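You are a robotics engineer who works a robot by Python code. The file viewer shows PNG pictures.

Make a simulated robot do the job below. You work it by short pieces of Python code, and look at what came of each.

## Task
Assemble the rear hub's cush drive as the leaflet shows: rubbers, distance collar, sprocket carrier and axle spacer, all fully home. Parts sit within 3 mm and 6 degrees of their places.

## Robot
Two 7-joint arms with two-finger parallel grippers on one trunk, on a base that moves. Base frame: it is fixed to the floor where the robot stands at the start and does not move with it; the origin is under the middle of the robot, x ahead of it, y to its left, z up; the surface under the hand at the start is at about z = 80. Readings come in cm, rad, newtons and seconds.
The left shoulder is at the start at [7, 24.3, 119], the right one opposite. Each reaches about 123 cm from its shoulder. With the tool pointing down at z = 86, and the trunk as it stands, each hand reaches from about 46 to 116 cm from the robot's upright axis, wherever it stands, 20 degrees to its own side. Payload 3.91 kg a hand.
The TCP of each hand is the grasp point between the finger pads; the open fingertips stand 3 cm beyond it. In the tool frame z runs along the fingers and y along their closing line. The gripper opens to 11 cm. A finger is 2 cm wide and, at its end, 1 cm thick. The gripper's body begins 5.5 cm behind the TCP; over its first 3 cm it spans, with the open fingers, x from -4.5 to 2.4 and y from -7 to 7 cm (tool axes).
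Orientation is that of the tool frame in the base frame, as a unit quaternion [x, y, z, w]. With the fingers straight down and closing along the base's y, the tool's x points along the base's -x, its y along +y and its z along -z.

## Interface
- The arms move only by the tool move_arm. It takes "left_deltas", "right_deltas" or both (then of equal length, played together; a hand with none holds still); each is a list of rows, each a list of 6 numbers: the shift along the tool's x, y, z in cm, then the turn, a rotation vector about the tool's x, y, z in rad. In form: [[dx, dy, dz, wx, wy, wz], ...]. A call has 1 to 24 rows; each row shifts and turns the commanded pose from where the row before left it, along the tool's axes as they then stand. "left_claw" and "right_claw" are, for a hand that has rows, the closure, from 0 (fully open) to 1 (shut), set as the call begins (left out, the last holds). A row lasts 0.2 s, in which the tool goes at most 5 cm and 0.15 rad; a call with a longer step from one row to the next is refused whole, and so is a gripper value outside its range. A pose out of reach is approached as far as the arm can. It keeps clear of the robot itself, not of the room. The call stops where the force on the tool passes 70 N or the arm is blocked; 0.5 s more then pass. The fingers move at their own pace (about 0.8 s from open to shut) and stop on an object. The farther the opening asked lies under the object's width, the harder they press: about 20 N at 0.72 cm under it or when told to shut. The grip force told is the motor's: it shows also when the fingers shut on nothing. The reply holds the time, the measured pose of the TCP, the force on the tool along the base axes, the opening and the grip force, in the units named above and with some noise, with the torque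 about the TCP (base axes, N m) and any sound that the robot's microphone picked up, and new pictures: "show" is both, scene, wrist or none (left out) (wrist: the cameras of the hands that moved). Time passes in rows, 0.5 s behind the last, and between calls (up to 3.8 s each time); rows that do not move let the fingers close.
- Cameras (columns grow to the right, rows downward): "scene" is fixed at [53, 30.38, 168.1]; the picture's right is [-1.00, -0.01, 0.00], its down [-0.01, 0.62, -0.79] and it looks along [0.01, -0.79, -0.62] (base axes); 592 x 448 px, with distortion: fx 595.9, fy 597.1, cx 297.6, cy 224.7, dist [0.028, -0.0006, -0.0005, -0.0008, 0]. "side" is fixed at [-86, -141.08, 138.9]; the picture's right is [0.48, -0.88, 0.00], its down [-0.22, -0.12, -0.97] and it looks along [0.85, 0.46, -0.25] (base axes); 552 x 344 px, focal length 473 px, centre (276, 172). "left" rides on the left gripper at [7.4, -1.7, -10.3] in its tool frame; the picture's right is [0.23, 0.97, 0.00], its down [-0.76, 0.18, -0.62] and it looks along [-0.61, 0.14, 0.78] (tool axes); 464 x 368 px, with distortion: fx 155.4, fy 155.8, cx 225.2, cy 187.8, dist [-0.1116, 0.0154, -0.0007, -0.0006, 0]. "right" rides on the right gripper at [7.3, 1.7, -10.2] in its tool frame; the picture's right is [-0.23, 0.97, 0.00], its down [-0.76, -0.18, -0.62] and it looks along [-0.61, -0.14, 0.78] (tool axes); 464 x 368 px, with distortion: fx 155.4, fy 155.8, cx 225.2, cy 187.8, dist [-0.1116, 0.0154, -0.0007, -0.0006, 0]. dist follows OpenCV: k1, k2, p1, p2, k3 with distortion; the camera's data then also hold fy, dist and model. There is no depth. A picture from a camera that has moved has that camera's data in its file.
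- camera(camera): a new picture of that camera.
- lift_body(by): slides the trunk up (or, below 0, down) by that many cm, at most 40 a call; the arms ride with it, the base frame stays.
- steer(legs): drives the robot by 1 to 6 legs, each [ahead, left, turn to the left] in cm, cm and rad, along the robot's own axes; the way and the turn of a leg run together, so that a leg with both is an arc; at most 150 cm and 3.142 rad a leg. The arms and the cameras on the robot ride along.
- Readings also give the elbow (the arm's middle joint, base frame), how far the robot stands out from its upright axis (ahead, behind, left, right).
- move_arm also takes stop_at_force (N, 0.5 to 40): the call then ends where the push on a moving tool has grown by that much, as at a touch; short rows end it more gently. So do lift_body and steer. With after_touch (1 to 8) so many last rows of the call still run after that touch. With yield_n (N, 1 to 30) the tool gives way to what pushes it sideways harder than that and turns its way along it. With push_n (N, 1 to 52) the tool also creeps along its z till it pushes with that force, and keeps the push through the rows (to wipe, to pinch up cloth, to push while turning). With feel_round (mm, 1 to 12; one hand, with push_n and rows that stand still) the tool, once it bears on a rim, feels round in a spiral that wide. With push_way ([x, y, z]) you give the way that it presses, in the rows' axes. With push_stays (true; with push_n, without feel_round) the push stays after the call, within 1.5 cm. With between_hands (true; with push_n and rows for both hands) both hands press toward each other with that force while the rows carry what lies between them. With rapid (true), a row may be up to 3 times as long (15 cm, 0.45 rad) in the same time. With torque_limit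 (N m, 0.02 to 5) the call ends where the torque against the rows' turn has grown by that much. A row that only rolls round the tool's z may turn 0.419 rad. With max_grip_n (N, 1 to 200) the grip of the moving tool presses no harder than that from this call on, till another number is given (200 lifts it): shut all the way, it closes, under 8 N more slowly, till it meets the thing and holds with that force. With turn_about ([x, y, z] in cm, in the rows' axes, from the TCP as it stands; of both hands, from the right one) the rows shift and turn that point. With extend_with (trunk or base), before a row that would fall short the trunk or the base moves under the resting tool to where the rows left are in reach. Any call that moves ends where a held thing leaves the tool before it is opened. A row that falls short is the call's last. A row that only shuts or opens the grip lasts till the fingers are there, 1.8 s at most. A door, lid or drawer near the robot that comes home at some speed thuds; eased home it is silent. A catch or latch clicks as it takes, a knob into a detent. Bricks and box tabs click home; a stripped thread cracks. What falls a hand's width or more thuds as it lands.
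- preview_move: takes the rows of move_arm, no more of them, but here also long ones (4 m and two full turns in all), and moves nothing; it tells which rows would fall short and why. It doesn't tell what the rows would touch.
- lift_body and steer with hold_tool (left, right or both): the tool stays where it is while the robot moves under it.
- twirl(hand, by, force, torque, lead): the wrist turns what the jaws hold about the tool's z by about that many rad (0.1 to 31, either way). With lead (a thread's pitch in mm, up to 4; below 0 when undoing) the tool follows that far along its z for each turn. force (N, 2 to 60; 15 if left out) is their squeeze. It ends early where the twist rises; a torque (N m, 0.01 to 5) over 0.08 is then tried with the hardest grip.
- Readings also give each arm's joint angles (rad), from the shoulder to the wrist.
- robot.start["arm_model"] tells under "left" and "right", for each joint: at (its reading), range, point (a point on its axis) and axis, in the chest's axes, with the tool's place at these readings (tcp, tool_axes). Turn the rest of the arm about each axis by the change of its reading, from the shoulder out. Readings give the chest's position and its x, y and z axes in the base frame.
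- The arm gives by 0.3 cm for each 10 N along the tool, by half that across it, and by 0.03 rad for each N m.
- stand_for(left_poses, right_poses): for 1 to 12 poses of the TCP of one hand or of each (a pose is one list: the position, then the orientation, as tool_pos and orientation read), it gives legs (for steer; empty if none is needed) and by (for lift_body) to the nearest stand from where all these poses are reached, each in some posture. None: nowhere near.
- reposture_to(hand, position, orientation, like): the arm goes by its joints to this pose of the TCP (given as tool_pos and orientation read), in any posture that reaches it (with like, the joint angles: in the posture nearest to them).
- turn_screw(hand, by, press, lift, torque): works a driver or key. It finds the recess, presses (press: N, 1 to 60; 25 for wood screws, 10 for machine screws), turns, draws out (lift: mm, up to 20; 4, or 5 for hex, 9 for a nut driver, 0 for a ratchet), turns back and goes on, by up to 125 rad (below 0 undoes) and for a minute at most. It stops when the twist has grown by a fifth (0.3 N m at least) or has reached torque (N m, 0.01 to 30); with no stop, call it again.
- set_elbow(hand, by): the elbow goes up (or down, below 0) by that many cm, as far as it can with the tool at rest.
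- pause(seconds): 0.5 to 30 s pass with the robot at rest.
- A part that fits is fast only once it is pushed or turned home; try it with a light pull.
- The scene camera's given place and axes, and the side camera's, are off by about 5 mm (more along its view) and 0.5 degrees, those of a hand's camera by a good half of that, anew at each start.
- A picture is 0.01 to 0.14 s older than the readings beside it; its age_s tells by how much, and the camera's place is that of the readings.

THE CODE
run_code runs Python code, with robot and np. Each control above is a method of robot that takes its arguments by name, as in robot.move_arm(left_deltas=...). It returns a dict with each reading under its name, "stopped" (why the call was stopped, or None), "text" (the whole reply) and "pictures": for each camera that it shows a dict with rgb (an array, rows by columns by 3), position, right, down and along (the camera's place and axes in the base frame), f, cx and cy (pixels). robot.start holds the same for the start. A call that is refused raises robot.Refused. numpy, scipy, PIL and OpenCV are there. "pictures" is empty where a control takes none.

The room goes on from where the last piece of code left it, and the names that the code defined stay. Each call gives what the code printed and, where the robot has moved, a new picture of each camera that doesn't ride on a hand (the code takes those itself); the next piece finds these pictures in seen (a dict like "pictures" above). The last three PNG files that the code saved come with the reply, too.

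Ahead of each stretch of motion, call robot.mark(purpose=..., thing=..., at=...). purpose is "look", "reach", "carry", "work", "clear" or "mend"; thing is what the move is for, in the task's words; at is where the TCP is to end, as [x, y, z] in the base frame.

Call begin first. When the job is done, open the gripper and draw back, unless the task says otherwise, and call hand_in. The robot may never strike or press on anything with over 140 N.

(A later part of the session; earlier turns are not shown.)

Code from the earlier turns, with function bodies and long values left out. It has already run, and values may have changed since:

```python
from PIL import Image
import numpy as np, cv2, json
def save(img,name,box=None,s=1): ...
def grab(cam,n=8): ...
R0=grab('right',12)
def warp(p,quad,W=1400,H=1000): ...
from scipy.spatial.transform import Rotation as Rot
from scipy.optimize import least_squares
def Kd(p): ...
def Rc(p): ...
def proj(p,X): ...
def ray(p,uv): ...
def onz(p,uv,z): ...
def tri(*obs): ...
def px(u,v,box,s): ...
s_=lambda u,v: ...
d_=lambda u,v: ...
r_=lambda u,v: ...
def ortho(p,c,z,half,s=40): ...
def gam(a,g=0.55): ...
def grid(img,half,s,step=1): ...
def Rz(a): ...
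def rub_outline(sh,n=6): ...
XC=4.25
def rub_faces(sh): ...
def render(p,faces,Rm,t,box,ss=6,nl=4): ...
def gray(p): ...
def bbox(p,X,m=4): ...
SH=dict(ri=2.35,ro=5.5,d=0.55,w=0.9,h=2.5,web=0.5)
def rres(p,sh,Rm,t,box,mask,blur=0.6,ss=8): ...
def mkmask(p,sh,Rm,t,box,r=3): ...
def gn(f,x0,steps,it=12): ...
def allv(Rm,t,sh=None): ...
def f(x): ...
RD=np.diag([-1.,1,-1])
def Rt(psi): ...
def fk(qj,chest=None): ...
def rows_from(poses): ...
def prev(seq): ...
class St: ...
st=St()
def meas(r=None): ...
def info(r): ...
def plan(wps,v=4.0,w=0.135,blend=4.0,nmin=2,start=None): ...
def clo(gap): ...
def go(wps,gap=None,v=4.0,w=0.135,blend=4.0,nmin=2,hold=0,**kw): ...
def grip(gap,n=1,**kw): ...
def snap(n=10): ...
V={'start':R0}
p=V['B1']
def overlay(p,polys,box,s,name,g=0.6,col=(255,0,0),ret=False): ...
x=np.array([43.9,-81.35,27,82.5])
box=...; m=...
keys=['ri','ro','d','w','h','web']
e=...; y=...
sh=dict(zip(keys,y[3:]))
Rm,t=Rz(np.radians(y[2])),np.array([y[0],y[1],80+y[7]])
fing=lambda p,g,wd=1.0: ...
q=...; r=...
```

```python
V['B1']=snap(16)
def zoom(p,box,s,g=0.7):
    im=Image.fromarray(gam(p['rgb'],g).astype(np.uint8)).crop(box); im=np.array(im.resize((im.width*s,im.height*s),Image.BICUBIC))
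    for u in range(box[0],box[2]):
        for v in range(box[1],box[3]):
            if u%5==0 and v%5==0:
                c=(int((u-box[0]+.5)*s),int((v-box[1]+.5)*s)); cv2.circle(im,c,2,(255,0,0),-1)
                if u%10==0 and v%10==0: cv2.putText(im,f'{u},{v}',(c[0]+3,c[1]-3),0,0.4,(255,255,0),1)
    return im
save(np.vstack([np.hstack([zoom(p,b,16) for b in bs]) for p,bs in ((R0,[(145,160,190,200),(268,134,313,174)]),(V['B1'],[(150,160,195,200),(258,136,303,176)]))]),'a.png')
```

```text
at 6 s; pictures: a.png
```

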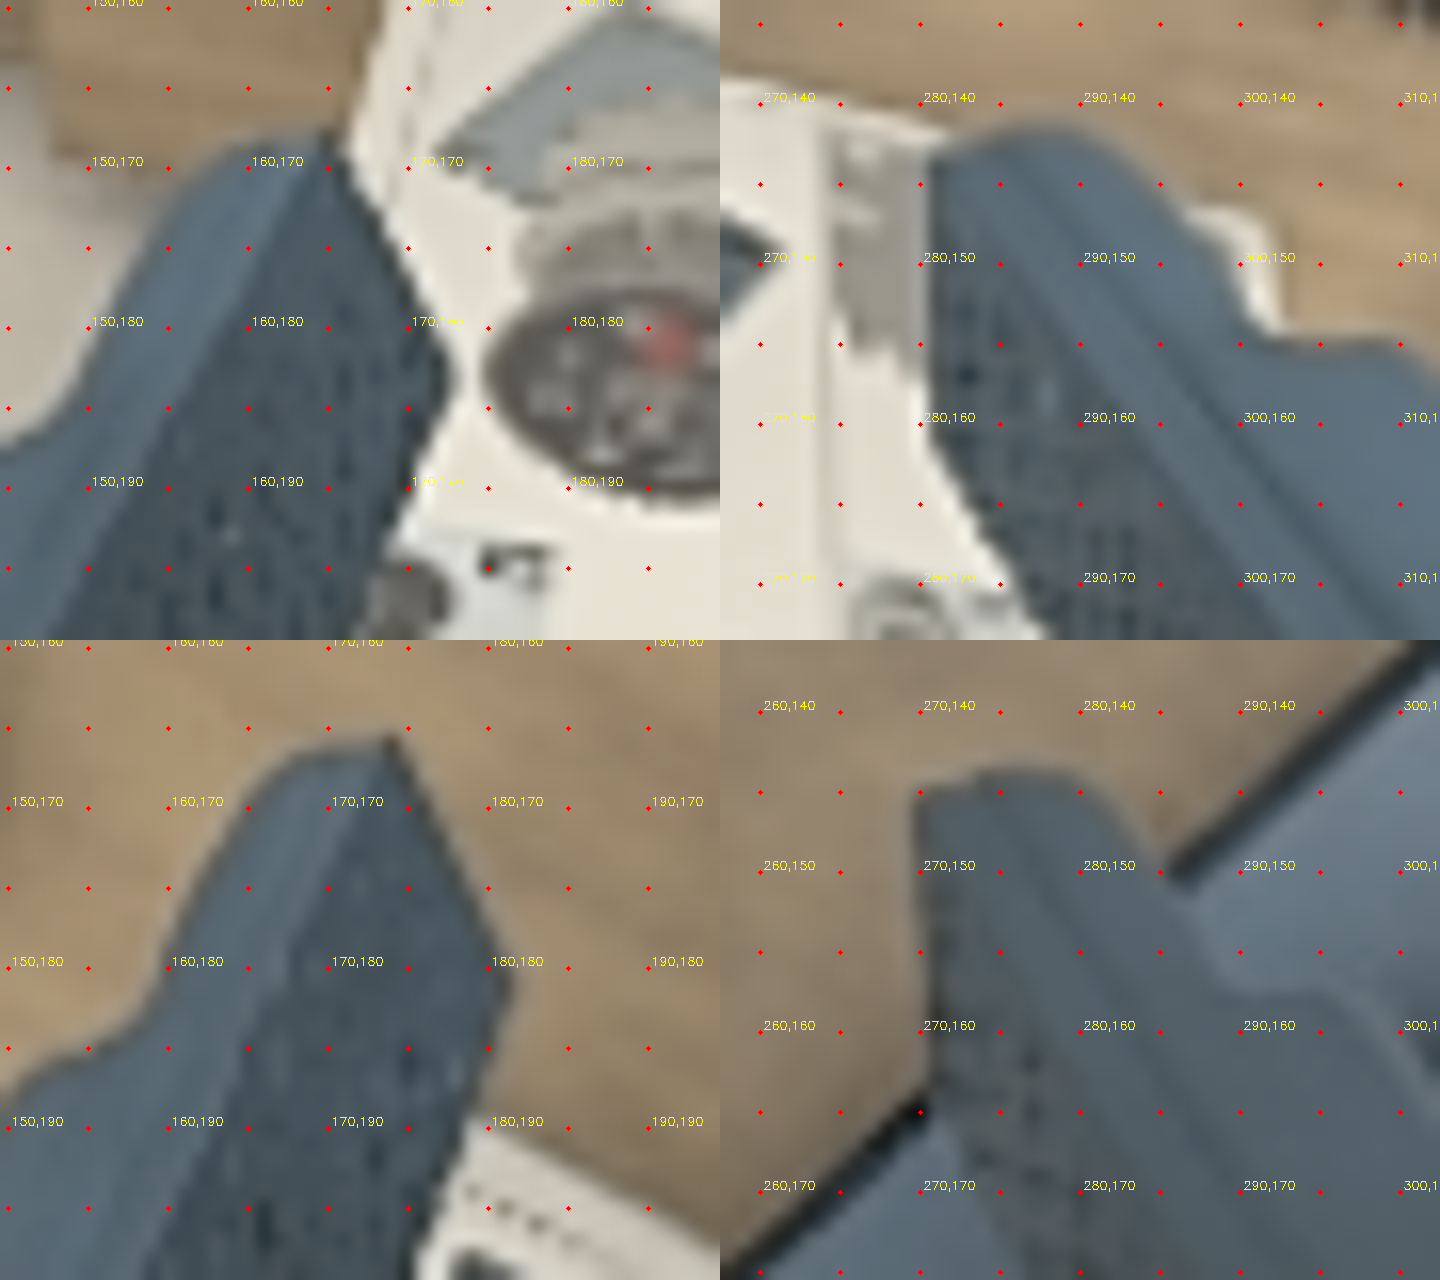

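```python
RC0=Rc(V['B1'])@V['B1']['tR']; 
def toolcam(c,w=(0,0,0)):
    M=Rot.from_rotvec(w).as_matrix()@RC0
    return dict({k:R0[k] for k in ('f','fy','cx','cy','dist')},position=np.array(c,float),right=M[0],down=M[1],along=M[2])
fobs=[(11.02,[(165.3,167.5),(173.2,183.3),(280.6,142.8),(280.6,161.4)]),(9.02,[(174.3,165.3),(181.8,181.3),(269.5,144.7),(270.7,163.6)])]
def ff(x):
    c=toolcam(x[:3],x[3:6]); out=[]
    for g,uv in fobs:
        h=g/2+x[7]; out.append((proj(c,[[x[6],-h,3],[-x[6],-h,3],[x[6],h,3],[-x[6],h,3]])-uv).ravel()/0.3)
    return np.r_[np.concatenate(out),x[3:6]/0.005,(x[:3]-[7.3,1.7,-10.25])/0.3,(x[6]-1)/0.05,x[7]/0.05]
s=least_squares(ff,[7.3,1.7,-10.2,0,0,0,1,0]); print(s.x[:3],np.degrees(s.x[3:6]),s.x[6:],s.fun)
a=ortho(R0,(40,-76),80,20,20); b=ortho(V['B1'],(40,-76),80,20,20)
save(np.hstack([a,b]),'a.png')
```

```text
[  7.19   1.92 -10.01] [-0.08 -0.16 -0.14] [0.98 0.04] [-0.82  0.08  0.4  -0.85 -0.44 -0.51  1.18  0.61 -0.09  0.27  0.77 -0.17 -0.56  0.54 -0.22 -0.09 -0.27 -0.57 -0.48 -0.36  0.72  0.79 -0.5   0.89]
at 6 s; pictures: a.png
```

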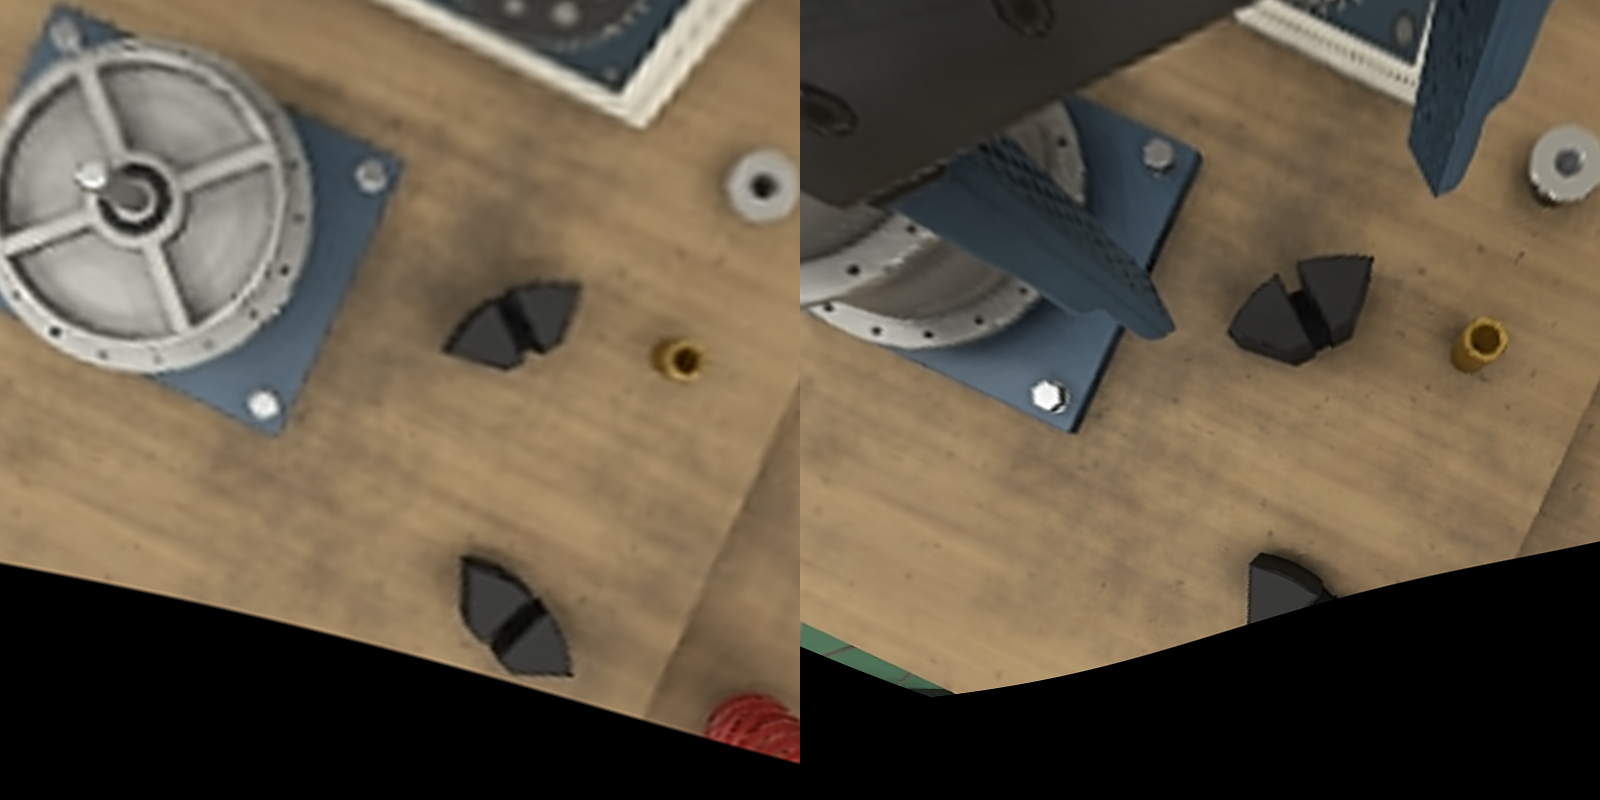

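```python
MC=s.x[:3].copy(); MW=s.x[3:6].copy()
def cal(p,mode='tcp'):
    q=dict(p); Rm=Rot.from_rotvec(MW).as_matrix()@RC0
    if mode=='tcp': tp,tR=p['tp'],p['tR']
    else:
        tR=Rc(p).T@RC0; tp=p['position']-tR@np.array([7.3,1.7,-10.24])
    M=Rm@tR.T; q.update(position=tp+tR@MC,right=M[0],down=M[1],along=M[2],tp=tp,tR=tR); return q
b_=lambda u,v:px(u,v,(0,0),3); c_=lambda u,v:px(u,v,(110,90),12); a_=lambda u,v:px(u,v,(150,110),10)
for mode in ('tcp','cam'):
    a,b=cal(R0,mode),cal(V['B1'],mode); print(mode,a['tp'],b['tp'])
    for k,u,v in [('boltA',r_(546,301),b_(960,405)),('boltD',r_(489,598),a_(1043,825)),('collar',r_(124,488),c_(578,303)),('spacer',r_(128,688),c_(277,920)),('leaf',r_(253,714),a_(297,797)),('tip',r_(251,541),a_(473,427))]:
        print(' ',k,*tri((a,u),(b,v)))
    p=b
    y,e=gn(lambda y:rres(p,dict(zip(keys,y[3:])),Rz(np.radians(y[2])),np.array([y[0],y[1],80+y[7]]),box,m),np.r_[43.9,-81.6,26,2.6,5.6,.6,.92,2.7,.5],[.03,.03,.5]+[.03]*6)
    print(y,e)
```

```text
tcp [ 51.51 -73.64 120.93] [ 43.77 -81.15  90.42]
  boltA [ 39.75 -69.04  81.22] [array([-0. ,  0.2]), array([ 0.3, -0.3])]
  boltD [ 50.79 -74.28  81.49] [array([-0.1,  0.2]), array([ 0.4, -0.2])]
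  collar [ 41.94 -88.83  82.86] [array([ 0.1, -0. ]), array([-0.2, -0. ])]
  spacer [ 50.2  -92.91  81.68] [array([ 0.1, -0. ]), array([-0.2, -0. ])]
  leaf [ 52.87 -86.48  82.01] [array([ 1.7, -1. ]), array([-4. ,  0.7])]
  tip [ 45.53 -84.06  82.69] [array([ 0.2, -0.1]), array([-0.5,  0.1])]
[ 43.95 -80.87  25.93   2.44   5.56   0.53   0.94   2.59   0.2 ] 8.582809341162761
cam [ 51.65 -73.51 121.14] [ 43.82 -81.26  90.44]
  boltA [ 39.9  -68.83  80.78] [array([-0. ,  0.1]), array([ 0.2, -0.2])]
  boltD [ 51.12 -74.18  81.1 ] [array([-0.2,  0.3]), array([ 0.6, -0.3])]
  collar [ 42.13 -89.    82.38] [array([-0.3,  0.1]), array([0.7, 0.1])]
  spacer [ 50.48 -93.07  81.38] [array([-0.3,  0. ]), array([0.6, 0.1])]
  leaf [ 53.22 -86.57  81.65] [array([ 1.5, -0.9]), array([-3.4,  0.6])]
  tip [ 45.8  -84.14  82.22] [array([-0.,  0.]), array([ 0.1, -0. ])]
[ 43.9  -81.04  26.3    2.56   5.7    0.62   0.94   2.53   0.19] 8.606185214963036
at 6 s; pictures: none, as the robot has not moved
```

```python
def sync(): st.p=meas()[0]
sync()
robot.mark(purpose='reach',thing='rubber',at=[43.95,-80.9,84.65])
r=go([(43.95,-80.9,84.65,26)],v=2.5)
r=grip(6.2,n=2)
V['B2']=snap(); save(gam(V['B2']['rgb'],.7),'a.png',(130,90,330,230),7)
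p=V['B2']; print(p['tR'].T@(p['position']-p['tp']))
```

```text
t 7.2 stop None pos [ 43.91 -80.83  84.63] err [-0.04  0.07 -0.02] roterr deg [-0.03  0.11  0.24] F [-0.5, 0.6, 0.1] T [0.0, -0.01, 0.03] gap 9.02 grip 0.2 q [-0.82, 1.126, 0.834, 1.855, 1.271, -1.614, -0.511] elb [-6.29, -74.32, 102.98]
t 8.2 stop None pos [ 43.92 -80.84  84.64] err [-0.03  0.06 -0.01] roterr deg [ 0.09  0.14 -0.35] F [-0.1, 0.1, 0.5] T [0.03, 0.0, -0.02] gap 7.12 grip 18.4 q [-0.819, 1.126, 0.834, 1.854, 1.271, -1.616, -0.503] elb [-6.29, -74.32, 102.98]
[  7.4    1.61 -10.37]
at 8 s; pictures: scene, side, a.png
```

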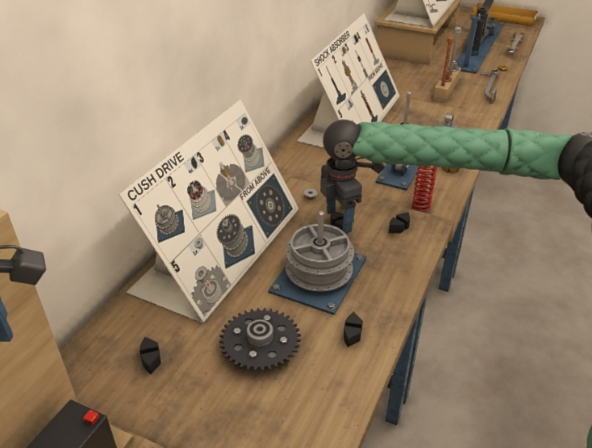

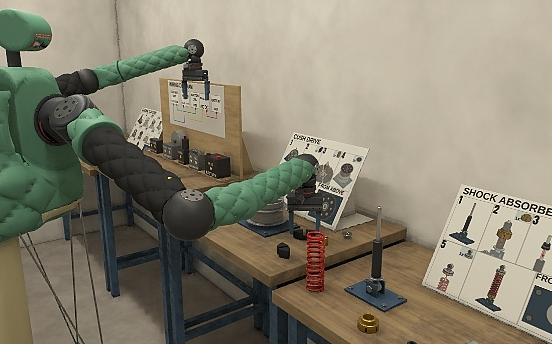

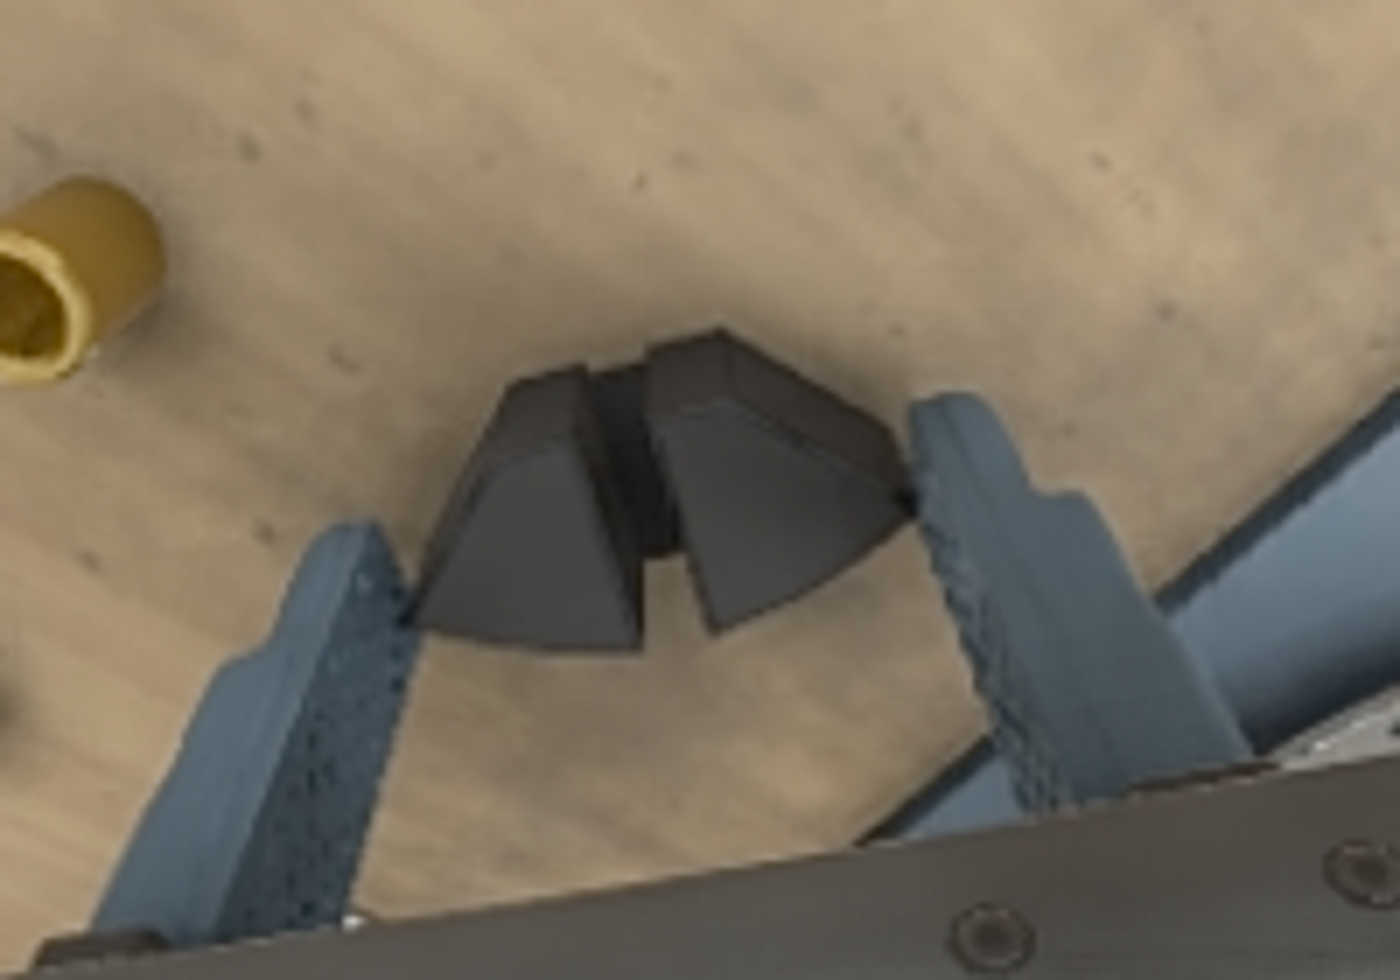

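```python
def tcam(p):
    q=toolcam(MC,MW); q['rgb']=p['rgb']; return q
def fingermask(p,g,r=2):
    c=tcam(p); m=np.zeros(p['rgb'].shape[:2],np.uint8)
    for s_g in (1,-1):
        for (z0,z1,th) in ((3,1,1.0),(1,-5.5,1.6)):
            X=np.array([[x,s_g*(g/2+t),z] for x in (-1,1) for t in (0.02,th) for z in (z0,z1)])
            cv2.fillConvexPoly(m,cv2.convexHull(np.round(proj(c,X)).astype(np.int32)),1)
    return cv2.dilate(m,np.ones((2*r+1,2*r+1)))>0
def tip2(sh): return 2*sh['ro']*np.sin(np.pi/4-np.arcsin(sh['d']/sh['ro']))
p=V['B2']; c=tcam(p)
def pose_t(y): return RD@Rz(np.radians(y[3])),np.array(y[:3])
SH=dict(ri=2.5,ro=5.6,d=0.55,w=0.94,h=2.6,web=0.3)
Rm,t=pose_t([0,0,2.05,0]); box=bbox(c,allv(Rm,t),6); m=mkmask(c,SH,Rm,t,box,3)&~fingermask(p,7.12,1)[box[1]:box[3],box[0]:box[2]]
def f(y):
    sh=dict(zip(keys,y[4:])); return np.r_[rres(c,sh,*pose_t(y),box,m),(tip2(sh)-7.2)*2000]
y,e=gn(f,np.r_[0,0,2.05,0,[SH[k] for k in keys]],[.03,.03,.03,.5]+[.03]*6,20); print(y,e)
sh=dict(zip(keys,y[4:])); Rm,t=pose_t(y)
fing_t=lambda g:[np.array([[1,s*g/2,3],[1,s*g/2,0],[-1,s*g/2,0],[-1,s*g/2,3]]) for s in (1,-1)]
overlay(c,[f[0]@Rm.T+t for f in rub_faces(sh)]+fing_t(7.2),(170,125,280,195),14,'a.png',g=0.5)
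save(gam(p['rgb'],.45),'b.png',(170,125,280,195),14)
```

```text
[ 0.08 -0.01  2.2   1.07  2.7   5.82  0.69  0.92  2.5   0.25] 6.825071089152177
at 8 s; pictures: a.png, b.png
```

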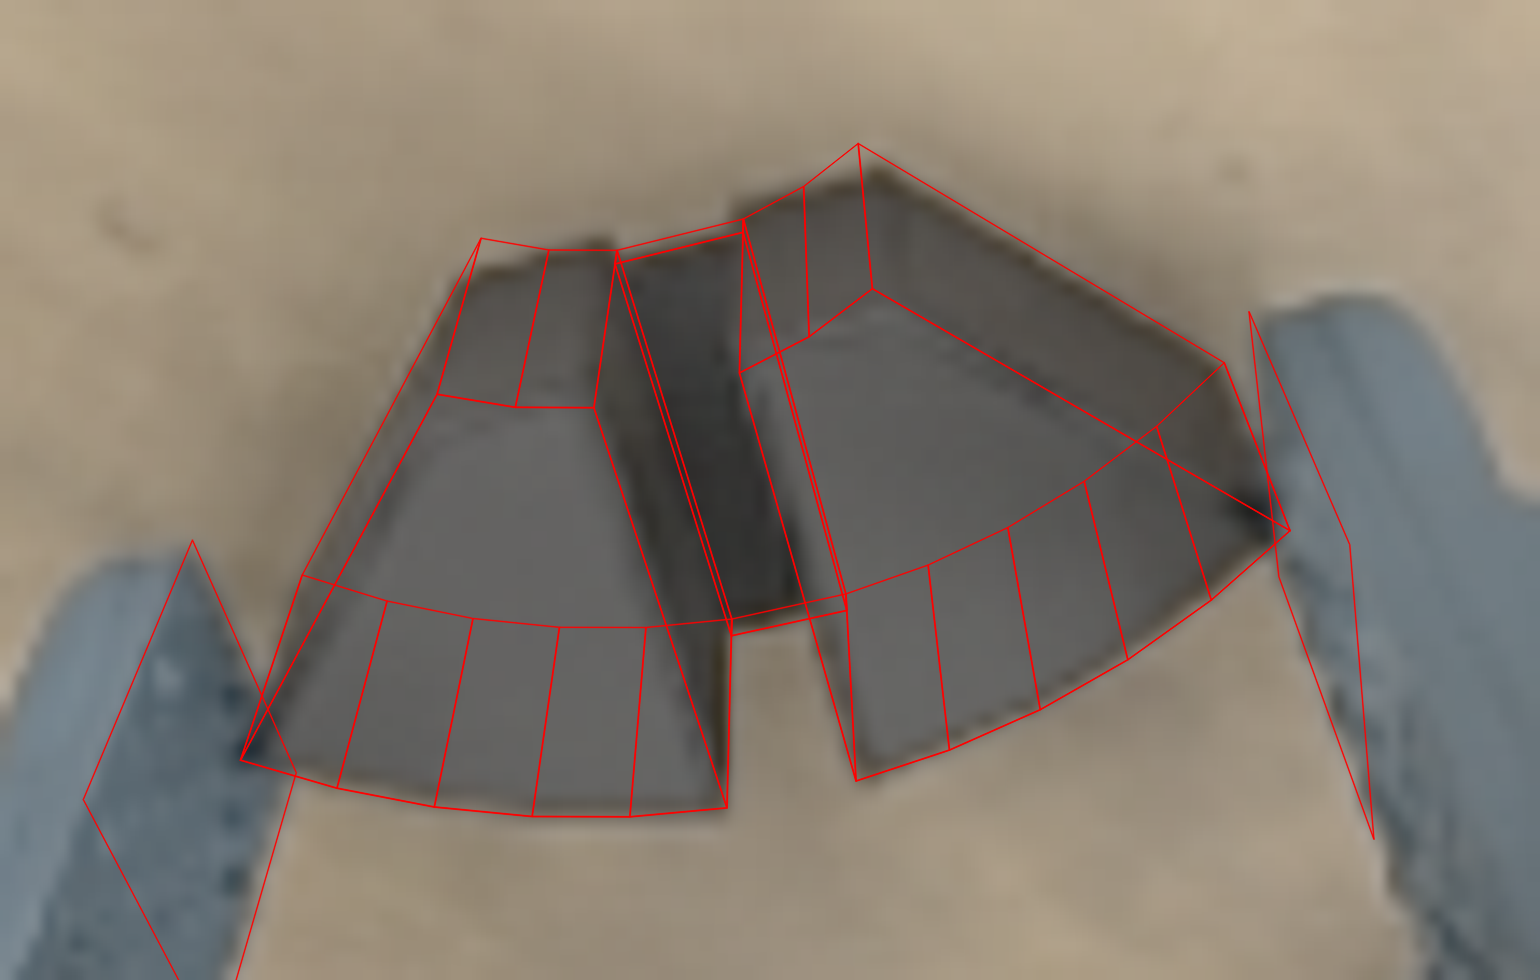

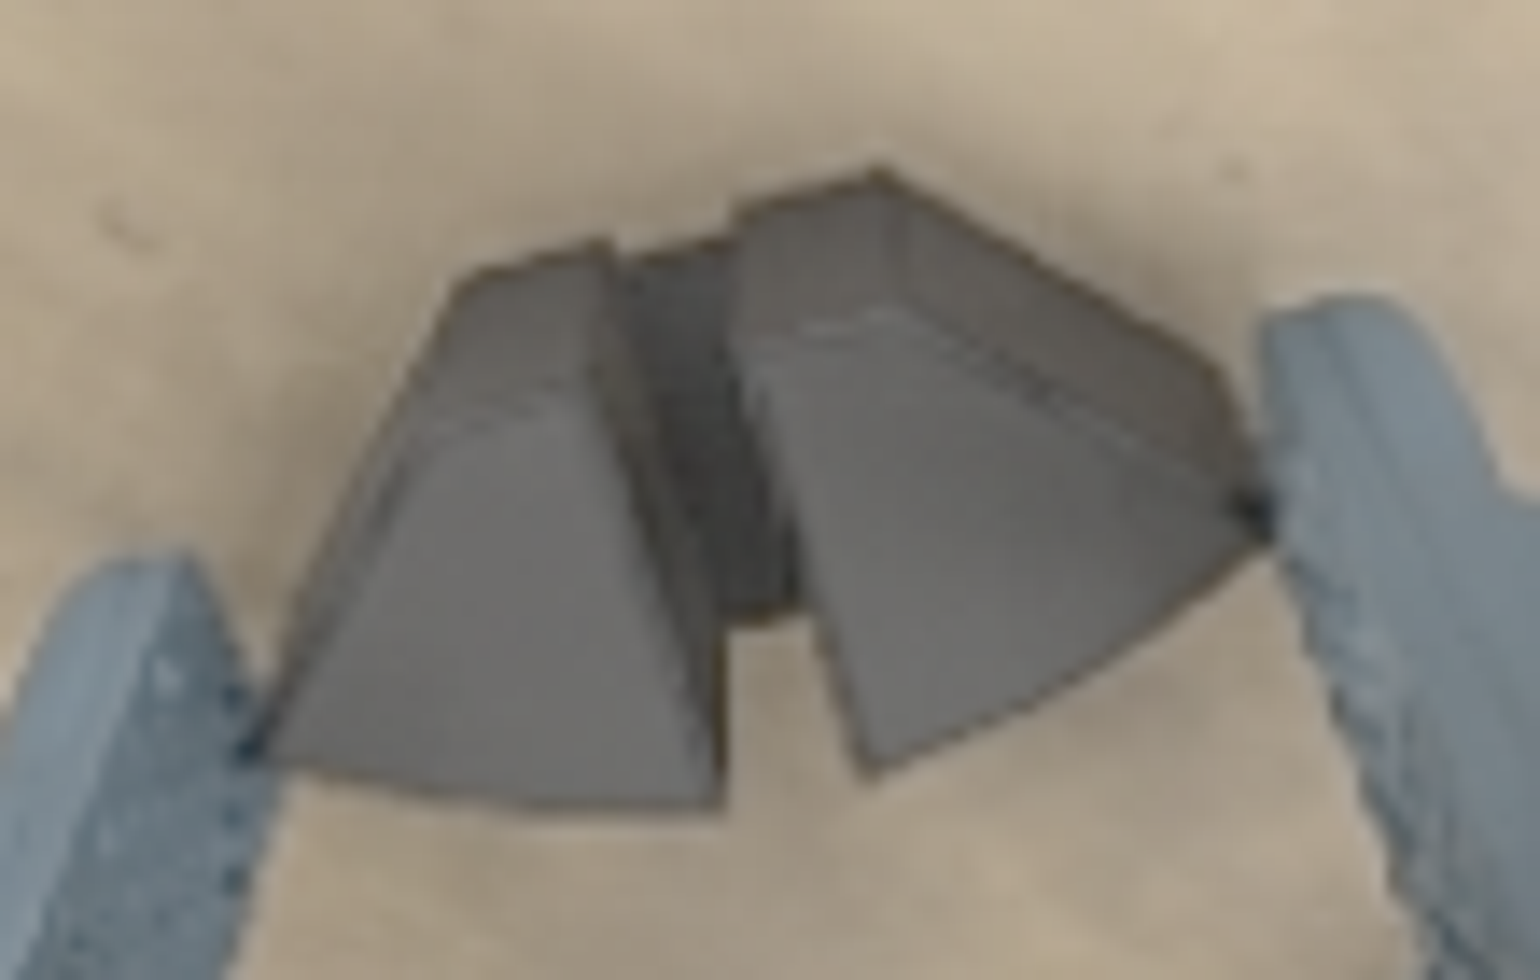

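```python
def outline(sh,ins=0,n=6):
    xi,ro,d,w=sh['xi']+ins,sh['ro']-ins,sh['d']+ins,sh['w']/2+ins
    ao=np.linspace(np.arcsin(w/ro),np.pi/4-np.arcsin(d/ro),n)
    return np.vstack([np.c_[ro*np.cos(ao),ro*np.sin(ao)],[[xi,xi-d*2**.5],[xi,w]]])
def rub_faces(sh):
    z=lambda o,h:np.c_[o[:,0]-XC,o[:,1],np.full(len(o),h)]
    h=sh['h']; rings=[z(outline(sh,sh['ct']),0),z(outline(sh),-sh['ct']*1.3),z(outline(sh),-h+sh['cb']*1.3),z(outline(sh,sh['cb']),-h)]
    F=[]; w=sh['w']/2+.1
    F.append((np.array([[x-XC,y,zz] for x in (sh['xi']+sh['wi'],sh['ro']-sh['wo']) for y in (-w,w) for zz in (-h,-h+.3)]),0,3))
    for s_g in (1,-1):
        S=np.array([1,s_g,1]); F.append((np.vstack(rings)*S,s_g,2)); F.append((np.vstack([q[[0,-1]] for q in rings[1:3]])*S,s_g,4)); F.append((rings[0]*S,s_g,1))
    return F
def render(p,faces,Rm,t,box,ss=6,nl=5):
    x0,y0,x1,y1=box; lab=np.zeros(((y1-y0)*ss,(x1-x0)*ss),np.uint8); cl=Rm.T@(p['position']-t); near=1 if cl[1]>0 else -1
    for sg in (0,-near,near):
        for v,s_g,l in faces:
            if s_g!=sg: continue
            if l==4 and cl[1]*sg>abs(v[0,1]): continue
            q=((proj(p,v@Rm.T+t)-[x0,y0]+.5)*ss-.5)*16
            cv2.fillConvexPoly(lab,cv2.convexHull(np.round(q).astype(np.int32)),int(l),cv2.LINE_8,4)
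    return np.stack([cv2.resize((lab==l).astype(np.float32),(x1-x0,y1-y0),interpolation=cv2.INTER_AREA) for l in range(nl)],-1)
def rres(p,sh,Rm,t,box,mask,blur=0.5,ss=12):
    M=render(p,rub_faces(sh),Rm,t,box,ss); M=cv2.GaussianBlur(M,(0,0),blur)
    M=M+0.6*(M-cv2.GaussianBlur(M,(0,0),1.2))
    g=gray(p)[box[1]:box[3],box[0]:box[2]]
    yy,xx=np.mgrid[:g.shape[0],:g.shape[1]]/40.
    A=np.concatenate([M]+[(M[...,0]*b)[...,None] for b in (xx,yy,xx*xx,yy*yy,xx*yy)],-1)[mask]
    return A@np.linalg.lstsq(A,g[mask],rcond=None)[0]-g[mask]
SH=dict(xi=2.55,ro=5.7,d=0.6,w=0.92,h=2.55,ct=0.12,cb=0.1,wi=0.2,wo=0.2); keys=list(SH)
Rm,t=pose_t([0.08,0,2.1,1]); box=bbox(c,allv(Rm,t),6); m=mkmask(c,SH,Rm,t,box,3)&~fingermask(p,7.12,1)[box[1]:box[3],box[0]:box[2]]
p1=cal(V['B1']); Rm,t=Rz(np.radians(26)),np.array([43.95,-80.9,82.55]); box1=bbox(p1,allv(Rm,t),6); m1=mkmask(p1,SH,Rm,t,box1,3)
def f(y):
    sh=dict(zip(keys,y[7:])); return np.r_[rres(c,sh,*pose_t(y),box,m),rres(p1,sh,Rz(np.radians(y[6])),np.array([y[4],y[5],84.64-y[2]]),box1,m1),(tip2(sh)-7.15)*2000]
y,e=gn(f,np.r_[0.08,0,2.1,1,43.95,-80.9,26,[SH[k] for k in keys]],[.02,.02,.02,.3,.02,.02,.3]+[.02]*9,20); print(y[:7],dict(zip(keys,np.round(y[7:],2))),e)
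sh=dict(zip(keys,y[7:])); Rm,t=pose_t(y)
overlay(c,[f[0]@Rm.T+t for f in rub_faces(sh) if f[2]==1]+[np.c_[outline(sh,sh['cb'])*[1,s_g]-[XC,0],np.full(8,-sh['h'])]@Rm.T+t for s_g in (1,-1)],(170,125,280,195),14,'a.png',g=0.5)
```

```text
[ -0.08   0.01   1.98   1.36  43.9  -80.91  26.96] {'xi': np.float64(2.29), 'ro': np.float64(5.63), 'd': np.float64(0.55), 'w': np.float64(0.94), 'h': np.float64(2.6), 'ct': np.float64(0.13), 'cb': np.float64(0.07), 'wi': np.float64(0.23), 'wo': np.float64(0.14)} 4.417778398476567
at 8 s; pictures: a.png
```

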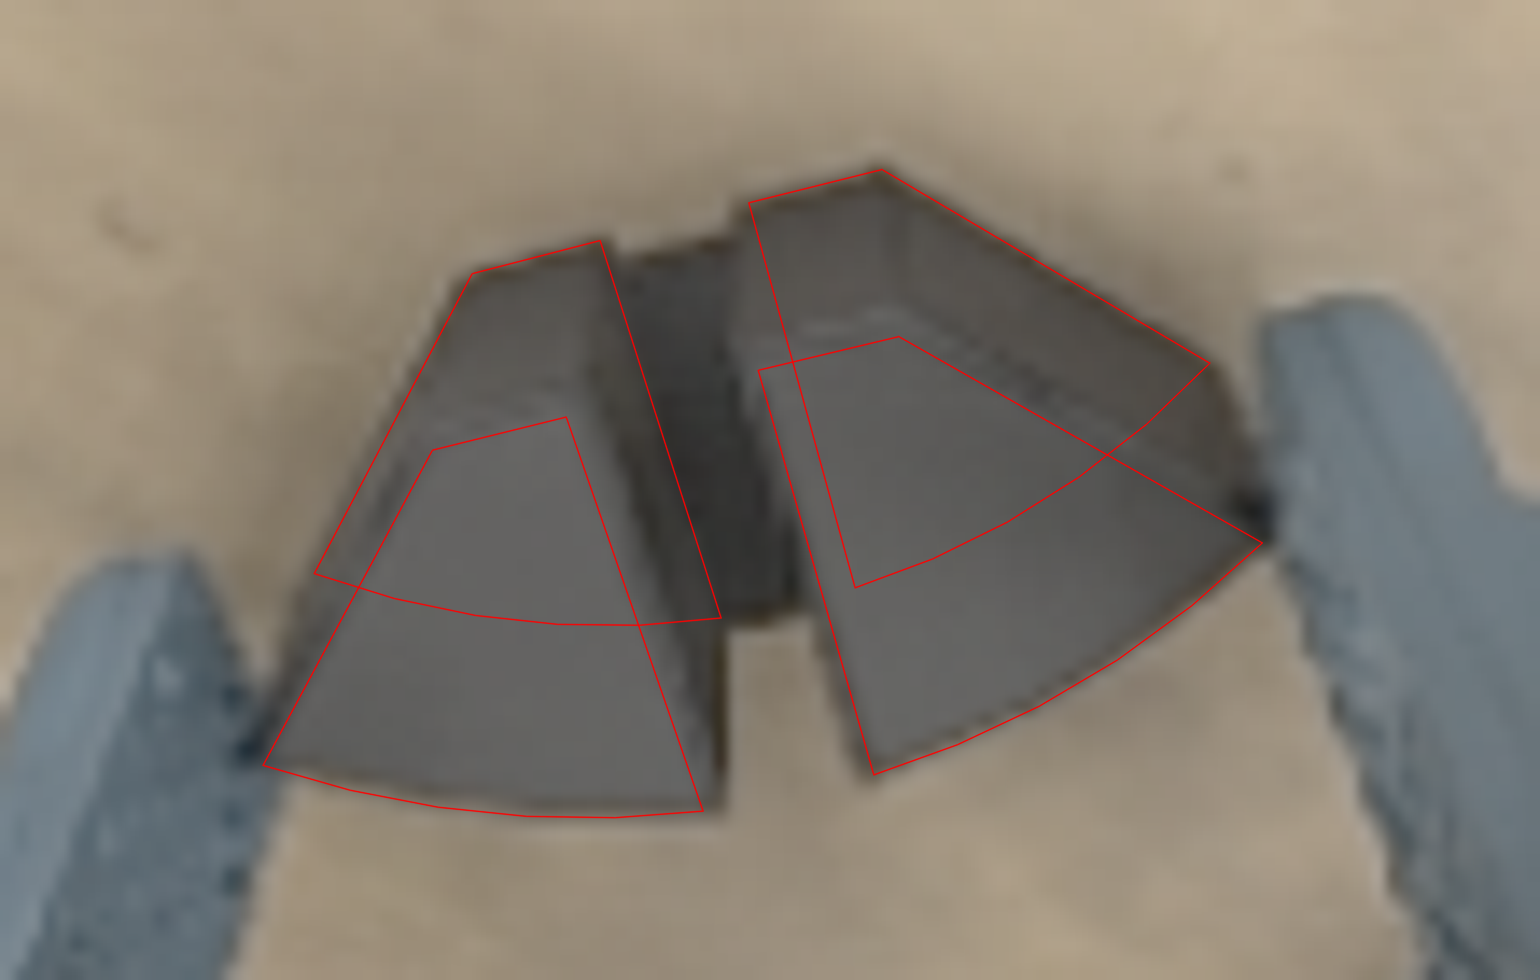

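```python
SH=dict(sh); INH={'B':y[:4].copy()}
print(onz(cal(R0),r_(724,515),89),onz(cal(R0,'cam'),r_(724,515),89))
HUB=np.array([49.0,-64.1]); HZ=89.0; HA=-24.4
def boxpts(x,y,z,d=0.5):
    return np.stack(np.meshgrid(*[np.linspace(a,b,max(2,int(abs(b-a)/d)+1)) for a,b in (x,y,z)]),-1).reshape(-1,3)
def toolpts(g,held=None):
    P=[boxpts((-1,1),(s*g/2,s*(g/2+1)),(1,3)) for s in (1,-1)]+[boxpts((-1,1),(s*g/2,s*(g/2+1.7)),(-5.5,1)) for s in (1,-1)]
    P+=[boxpts((-4.5,2.4),(-7,7),(-8.5,-5.5),.7),boxpts((5,11),(-1.5,5),(-14,-8.3),.7)]
    if held is not None: P.append(held)
    return np.vstack(P)
RUBP=np.vstack([np.c_[outline(SH)*[1,s]-[XC,0],np.full(8,z)] for s in (1,-1) for z in (0,-1.3,-2.6)])@RD.T+[0,0,2.0]
OBS={'axle':(49.0,-64.1,.6,96.7),'hub':(49.0,-64.1,7.2,89.0),'collar':(42.1,-88.9,1,82.8),'spacer':(50.3,-93,1.8,81.6),'spring':(22.2,-94.3,2.6,92),'damper':(26.1,-109.9,1.2,101),'carrier':(60.5,-44.2,7.6,85)}
U=np.array([np.cos(np.radians(HA)),np.sin(np.radians(HA))]); Vv=np.array([-U[1],U[0]])
def clear(wps,g,held=None,**kw):
    Q=plan(wps,**kw); Q2=np.vstack([np.linspace(a,b,4,endpoint=False) for a,b in zip(Q[:-1],Q[1:])]+[Q[-1:]]); T=toolpts(g,held); out={}
    for q in Q2:
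        X=T@Rt(q[3]).T+q[:3]
        for k,(x,y,rr,zt) in OBS.items():
            a=np.hypot(X[:,0]-x,X[:,1]-y)-rr; b=X[:,2]-zt; d=np.where((a>0)&(b>0),np.hypot(a,b),np.maximum(a,b)).min(); out[k]=min(out.get(k,99),d)
        u=X[:,:2]@U; v=X[:,:2]@Vv; s_l=np.clip((u-85.0)*.5+(X[:,2]-80)*.866,0,30.8); d=np.sqrt((u-85-.5*s_l)**2+(X[:,2]-80-.866*s_l)**2+(v-np.clip(v,-58,-15.6))**2).min(); out['leaflet']=min(out.get('leaflet',99),d)
    print(len(Q)-1,'rows',{k:round(float(v),1) for k,v in out.items() if v<6})
def pocket(a,r=XC): return HUB+r*np.array([np.cos(np.radians(a)),np.sin(np.radians(a))])
t=pocket(155.6)
wp=[(43.9,-80.85,90,30),(40.5,-70,97.5,100),(*pocket(155.6,6.5),97,145),(*t,94.7,154.3)]
clear(wp,7.2,RUBP)
```

```text
[[ 48.79 -64.12  89.  ]] [[ 49.02 -63.92  89.  ]]
20 rows {'axle': 1.6, 'hub': 1.1, 'collar': 3.4}
at 8 s; pictures: none, as the robot has not moved
```

```python
robot.mark(purpose='carry',thing='rubber',at=[float(t[0]),float(t[1]),92.2])
r=go(wp)
V['B3']=p=snap(); print(p['tR'].T@(p['position']-p['tp']))
save(gam(p['rgb'],.8),'a.png',(110,20,340,220),6)
save(grid(ortho(cal(p),HUB,HZ,8,70),8,70),'b.png')
```

```text
t 12.5 stop None pos [ 45.31 -62.51  94.54] err [ 0.18 -0.17 -0.16] roterr deg [ 0.19  0.31 -0.18] F [0.4, -0.3, -0.8] T [0.02, 0.02, -0.02] gap 7.12 grip 18.3 q [-0.857, 1.232, 0.908, 2.213, 1.403, -1.717, -2.323] elb [-2.83, -76.12, 107.66]
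[  7.21   1.6  -10.28]
at 13 s; pictures: scene, side, a.png, b.png
```

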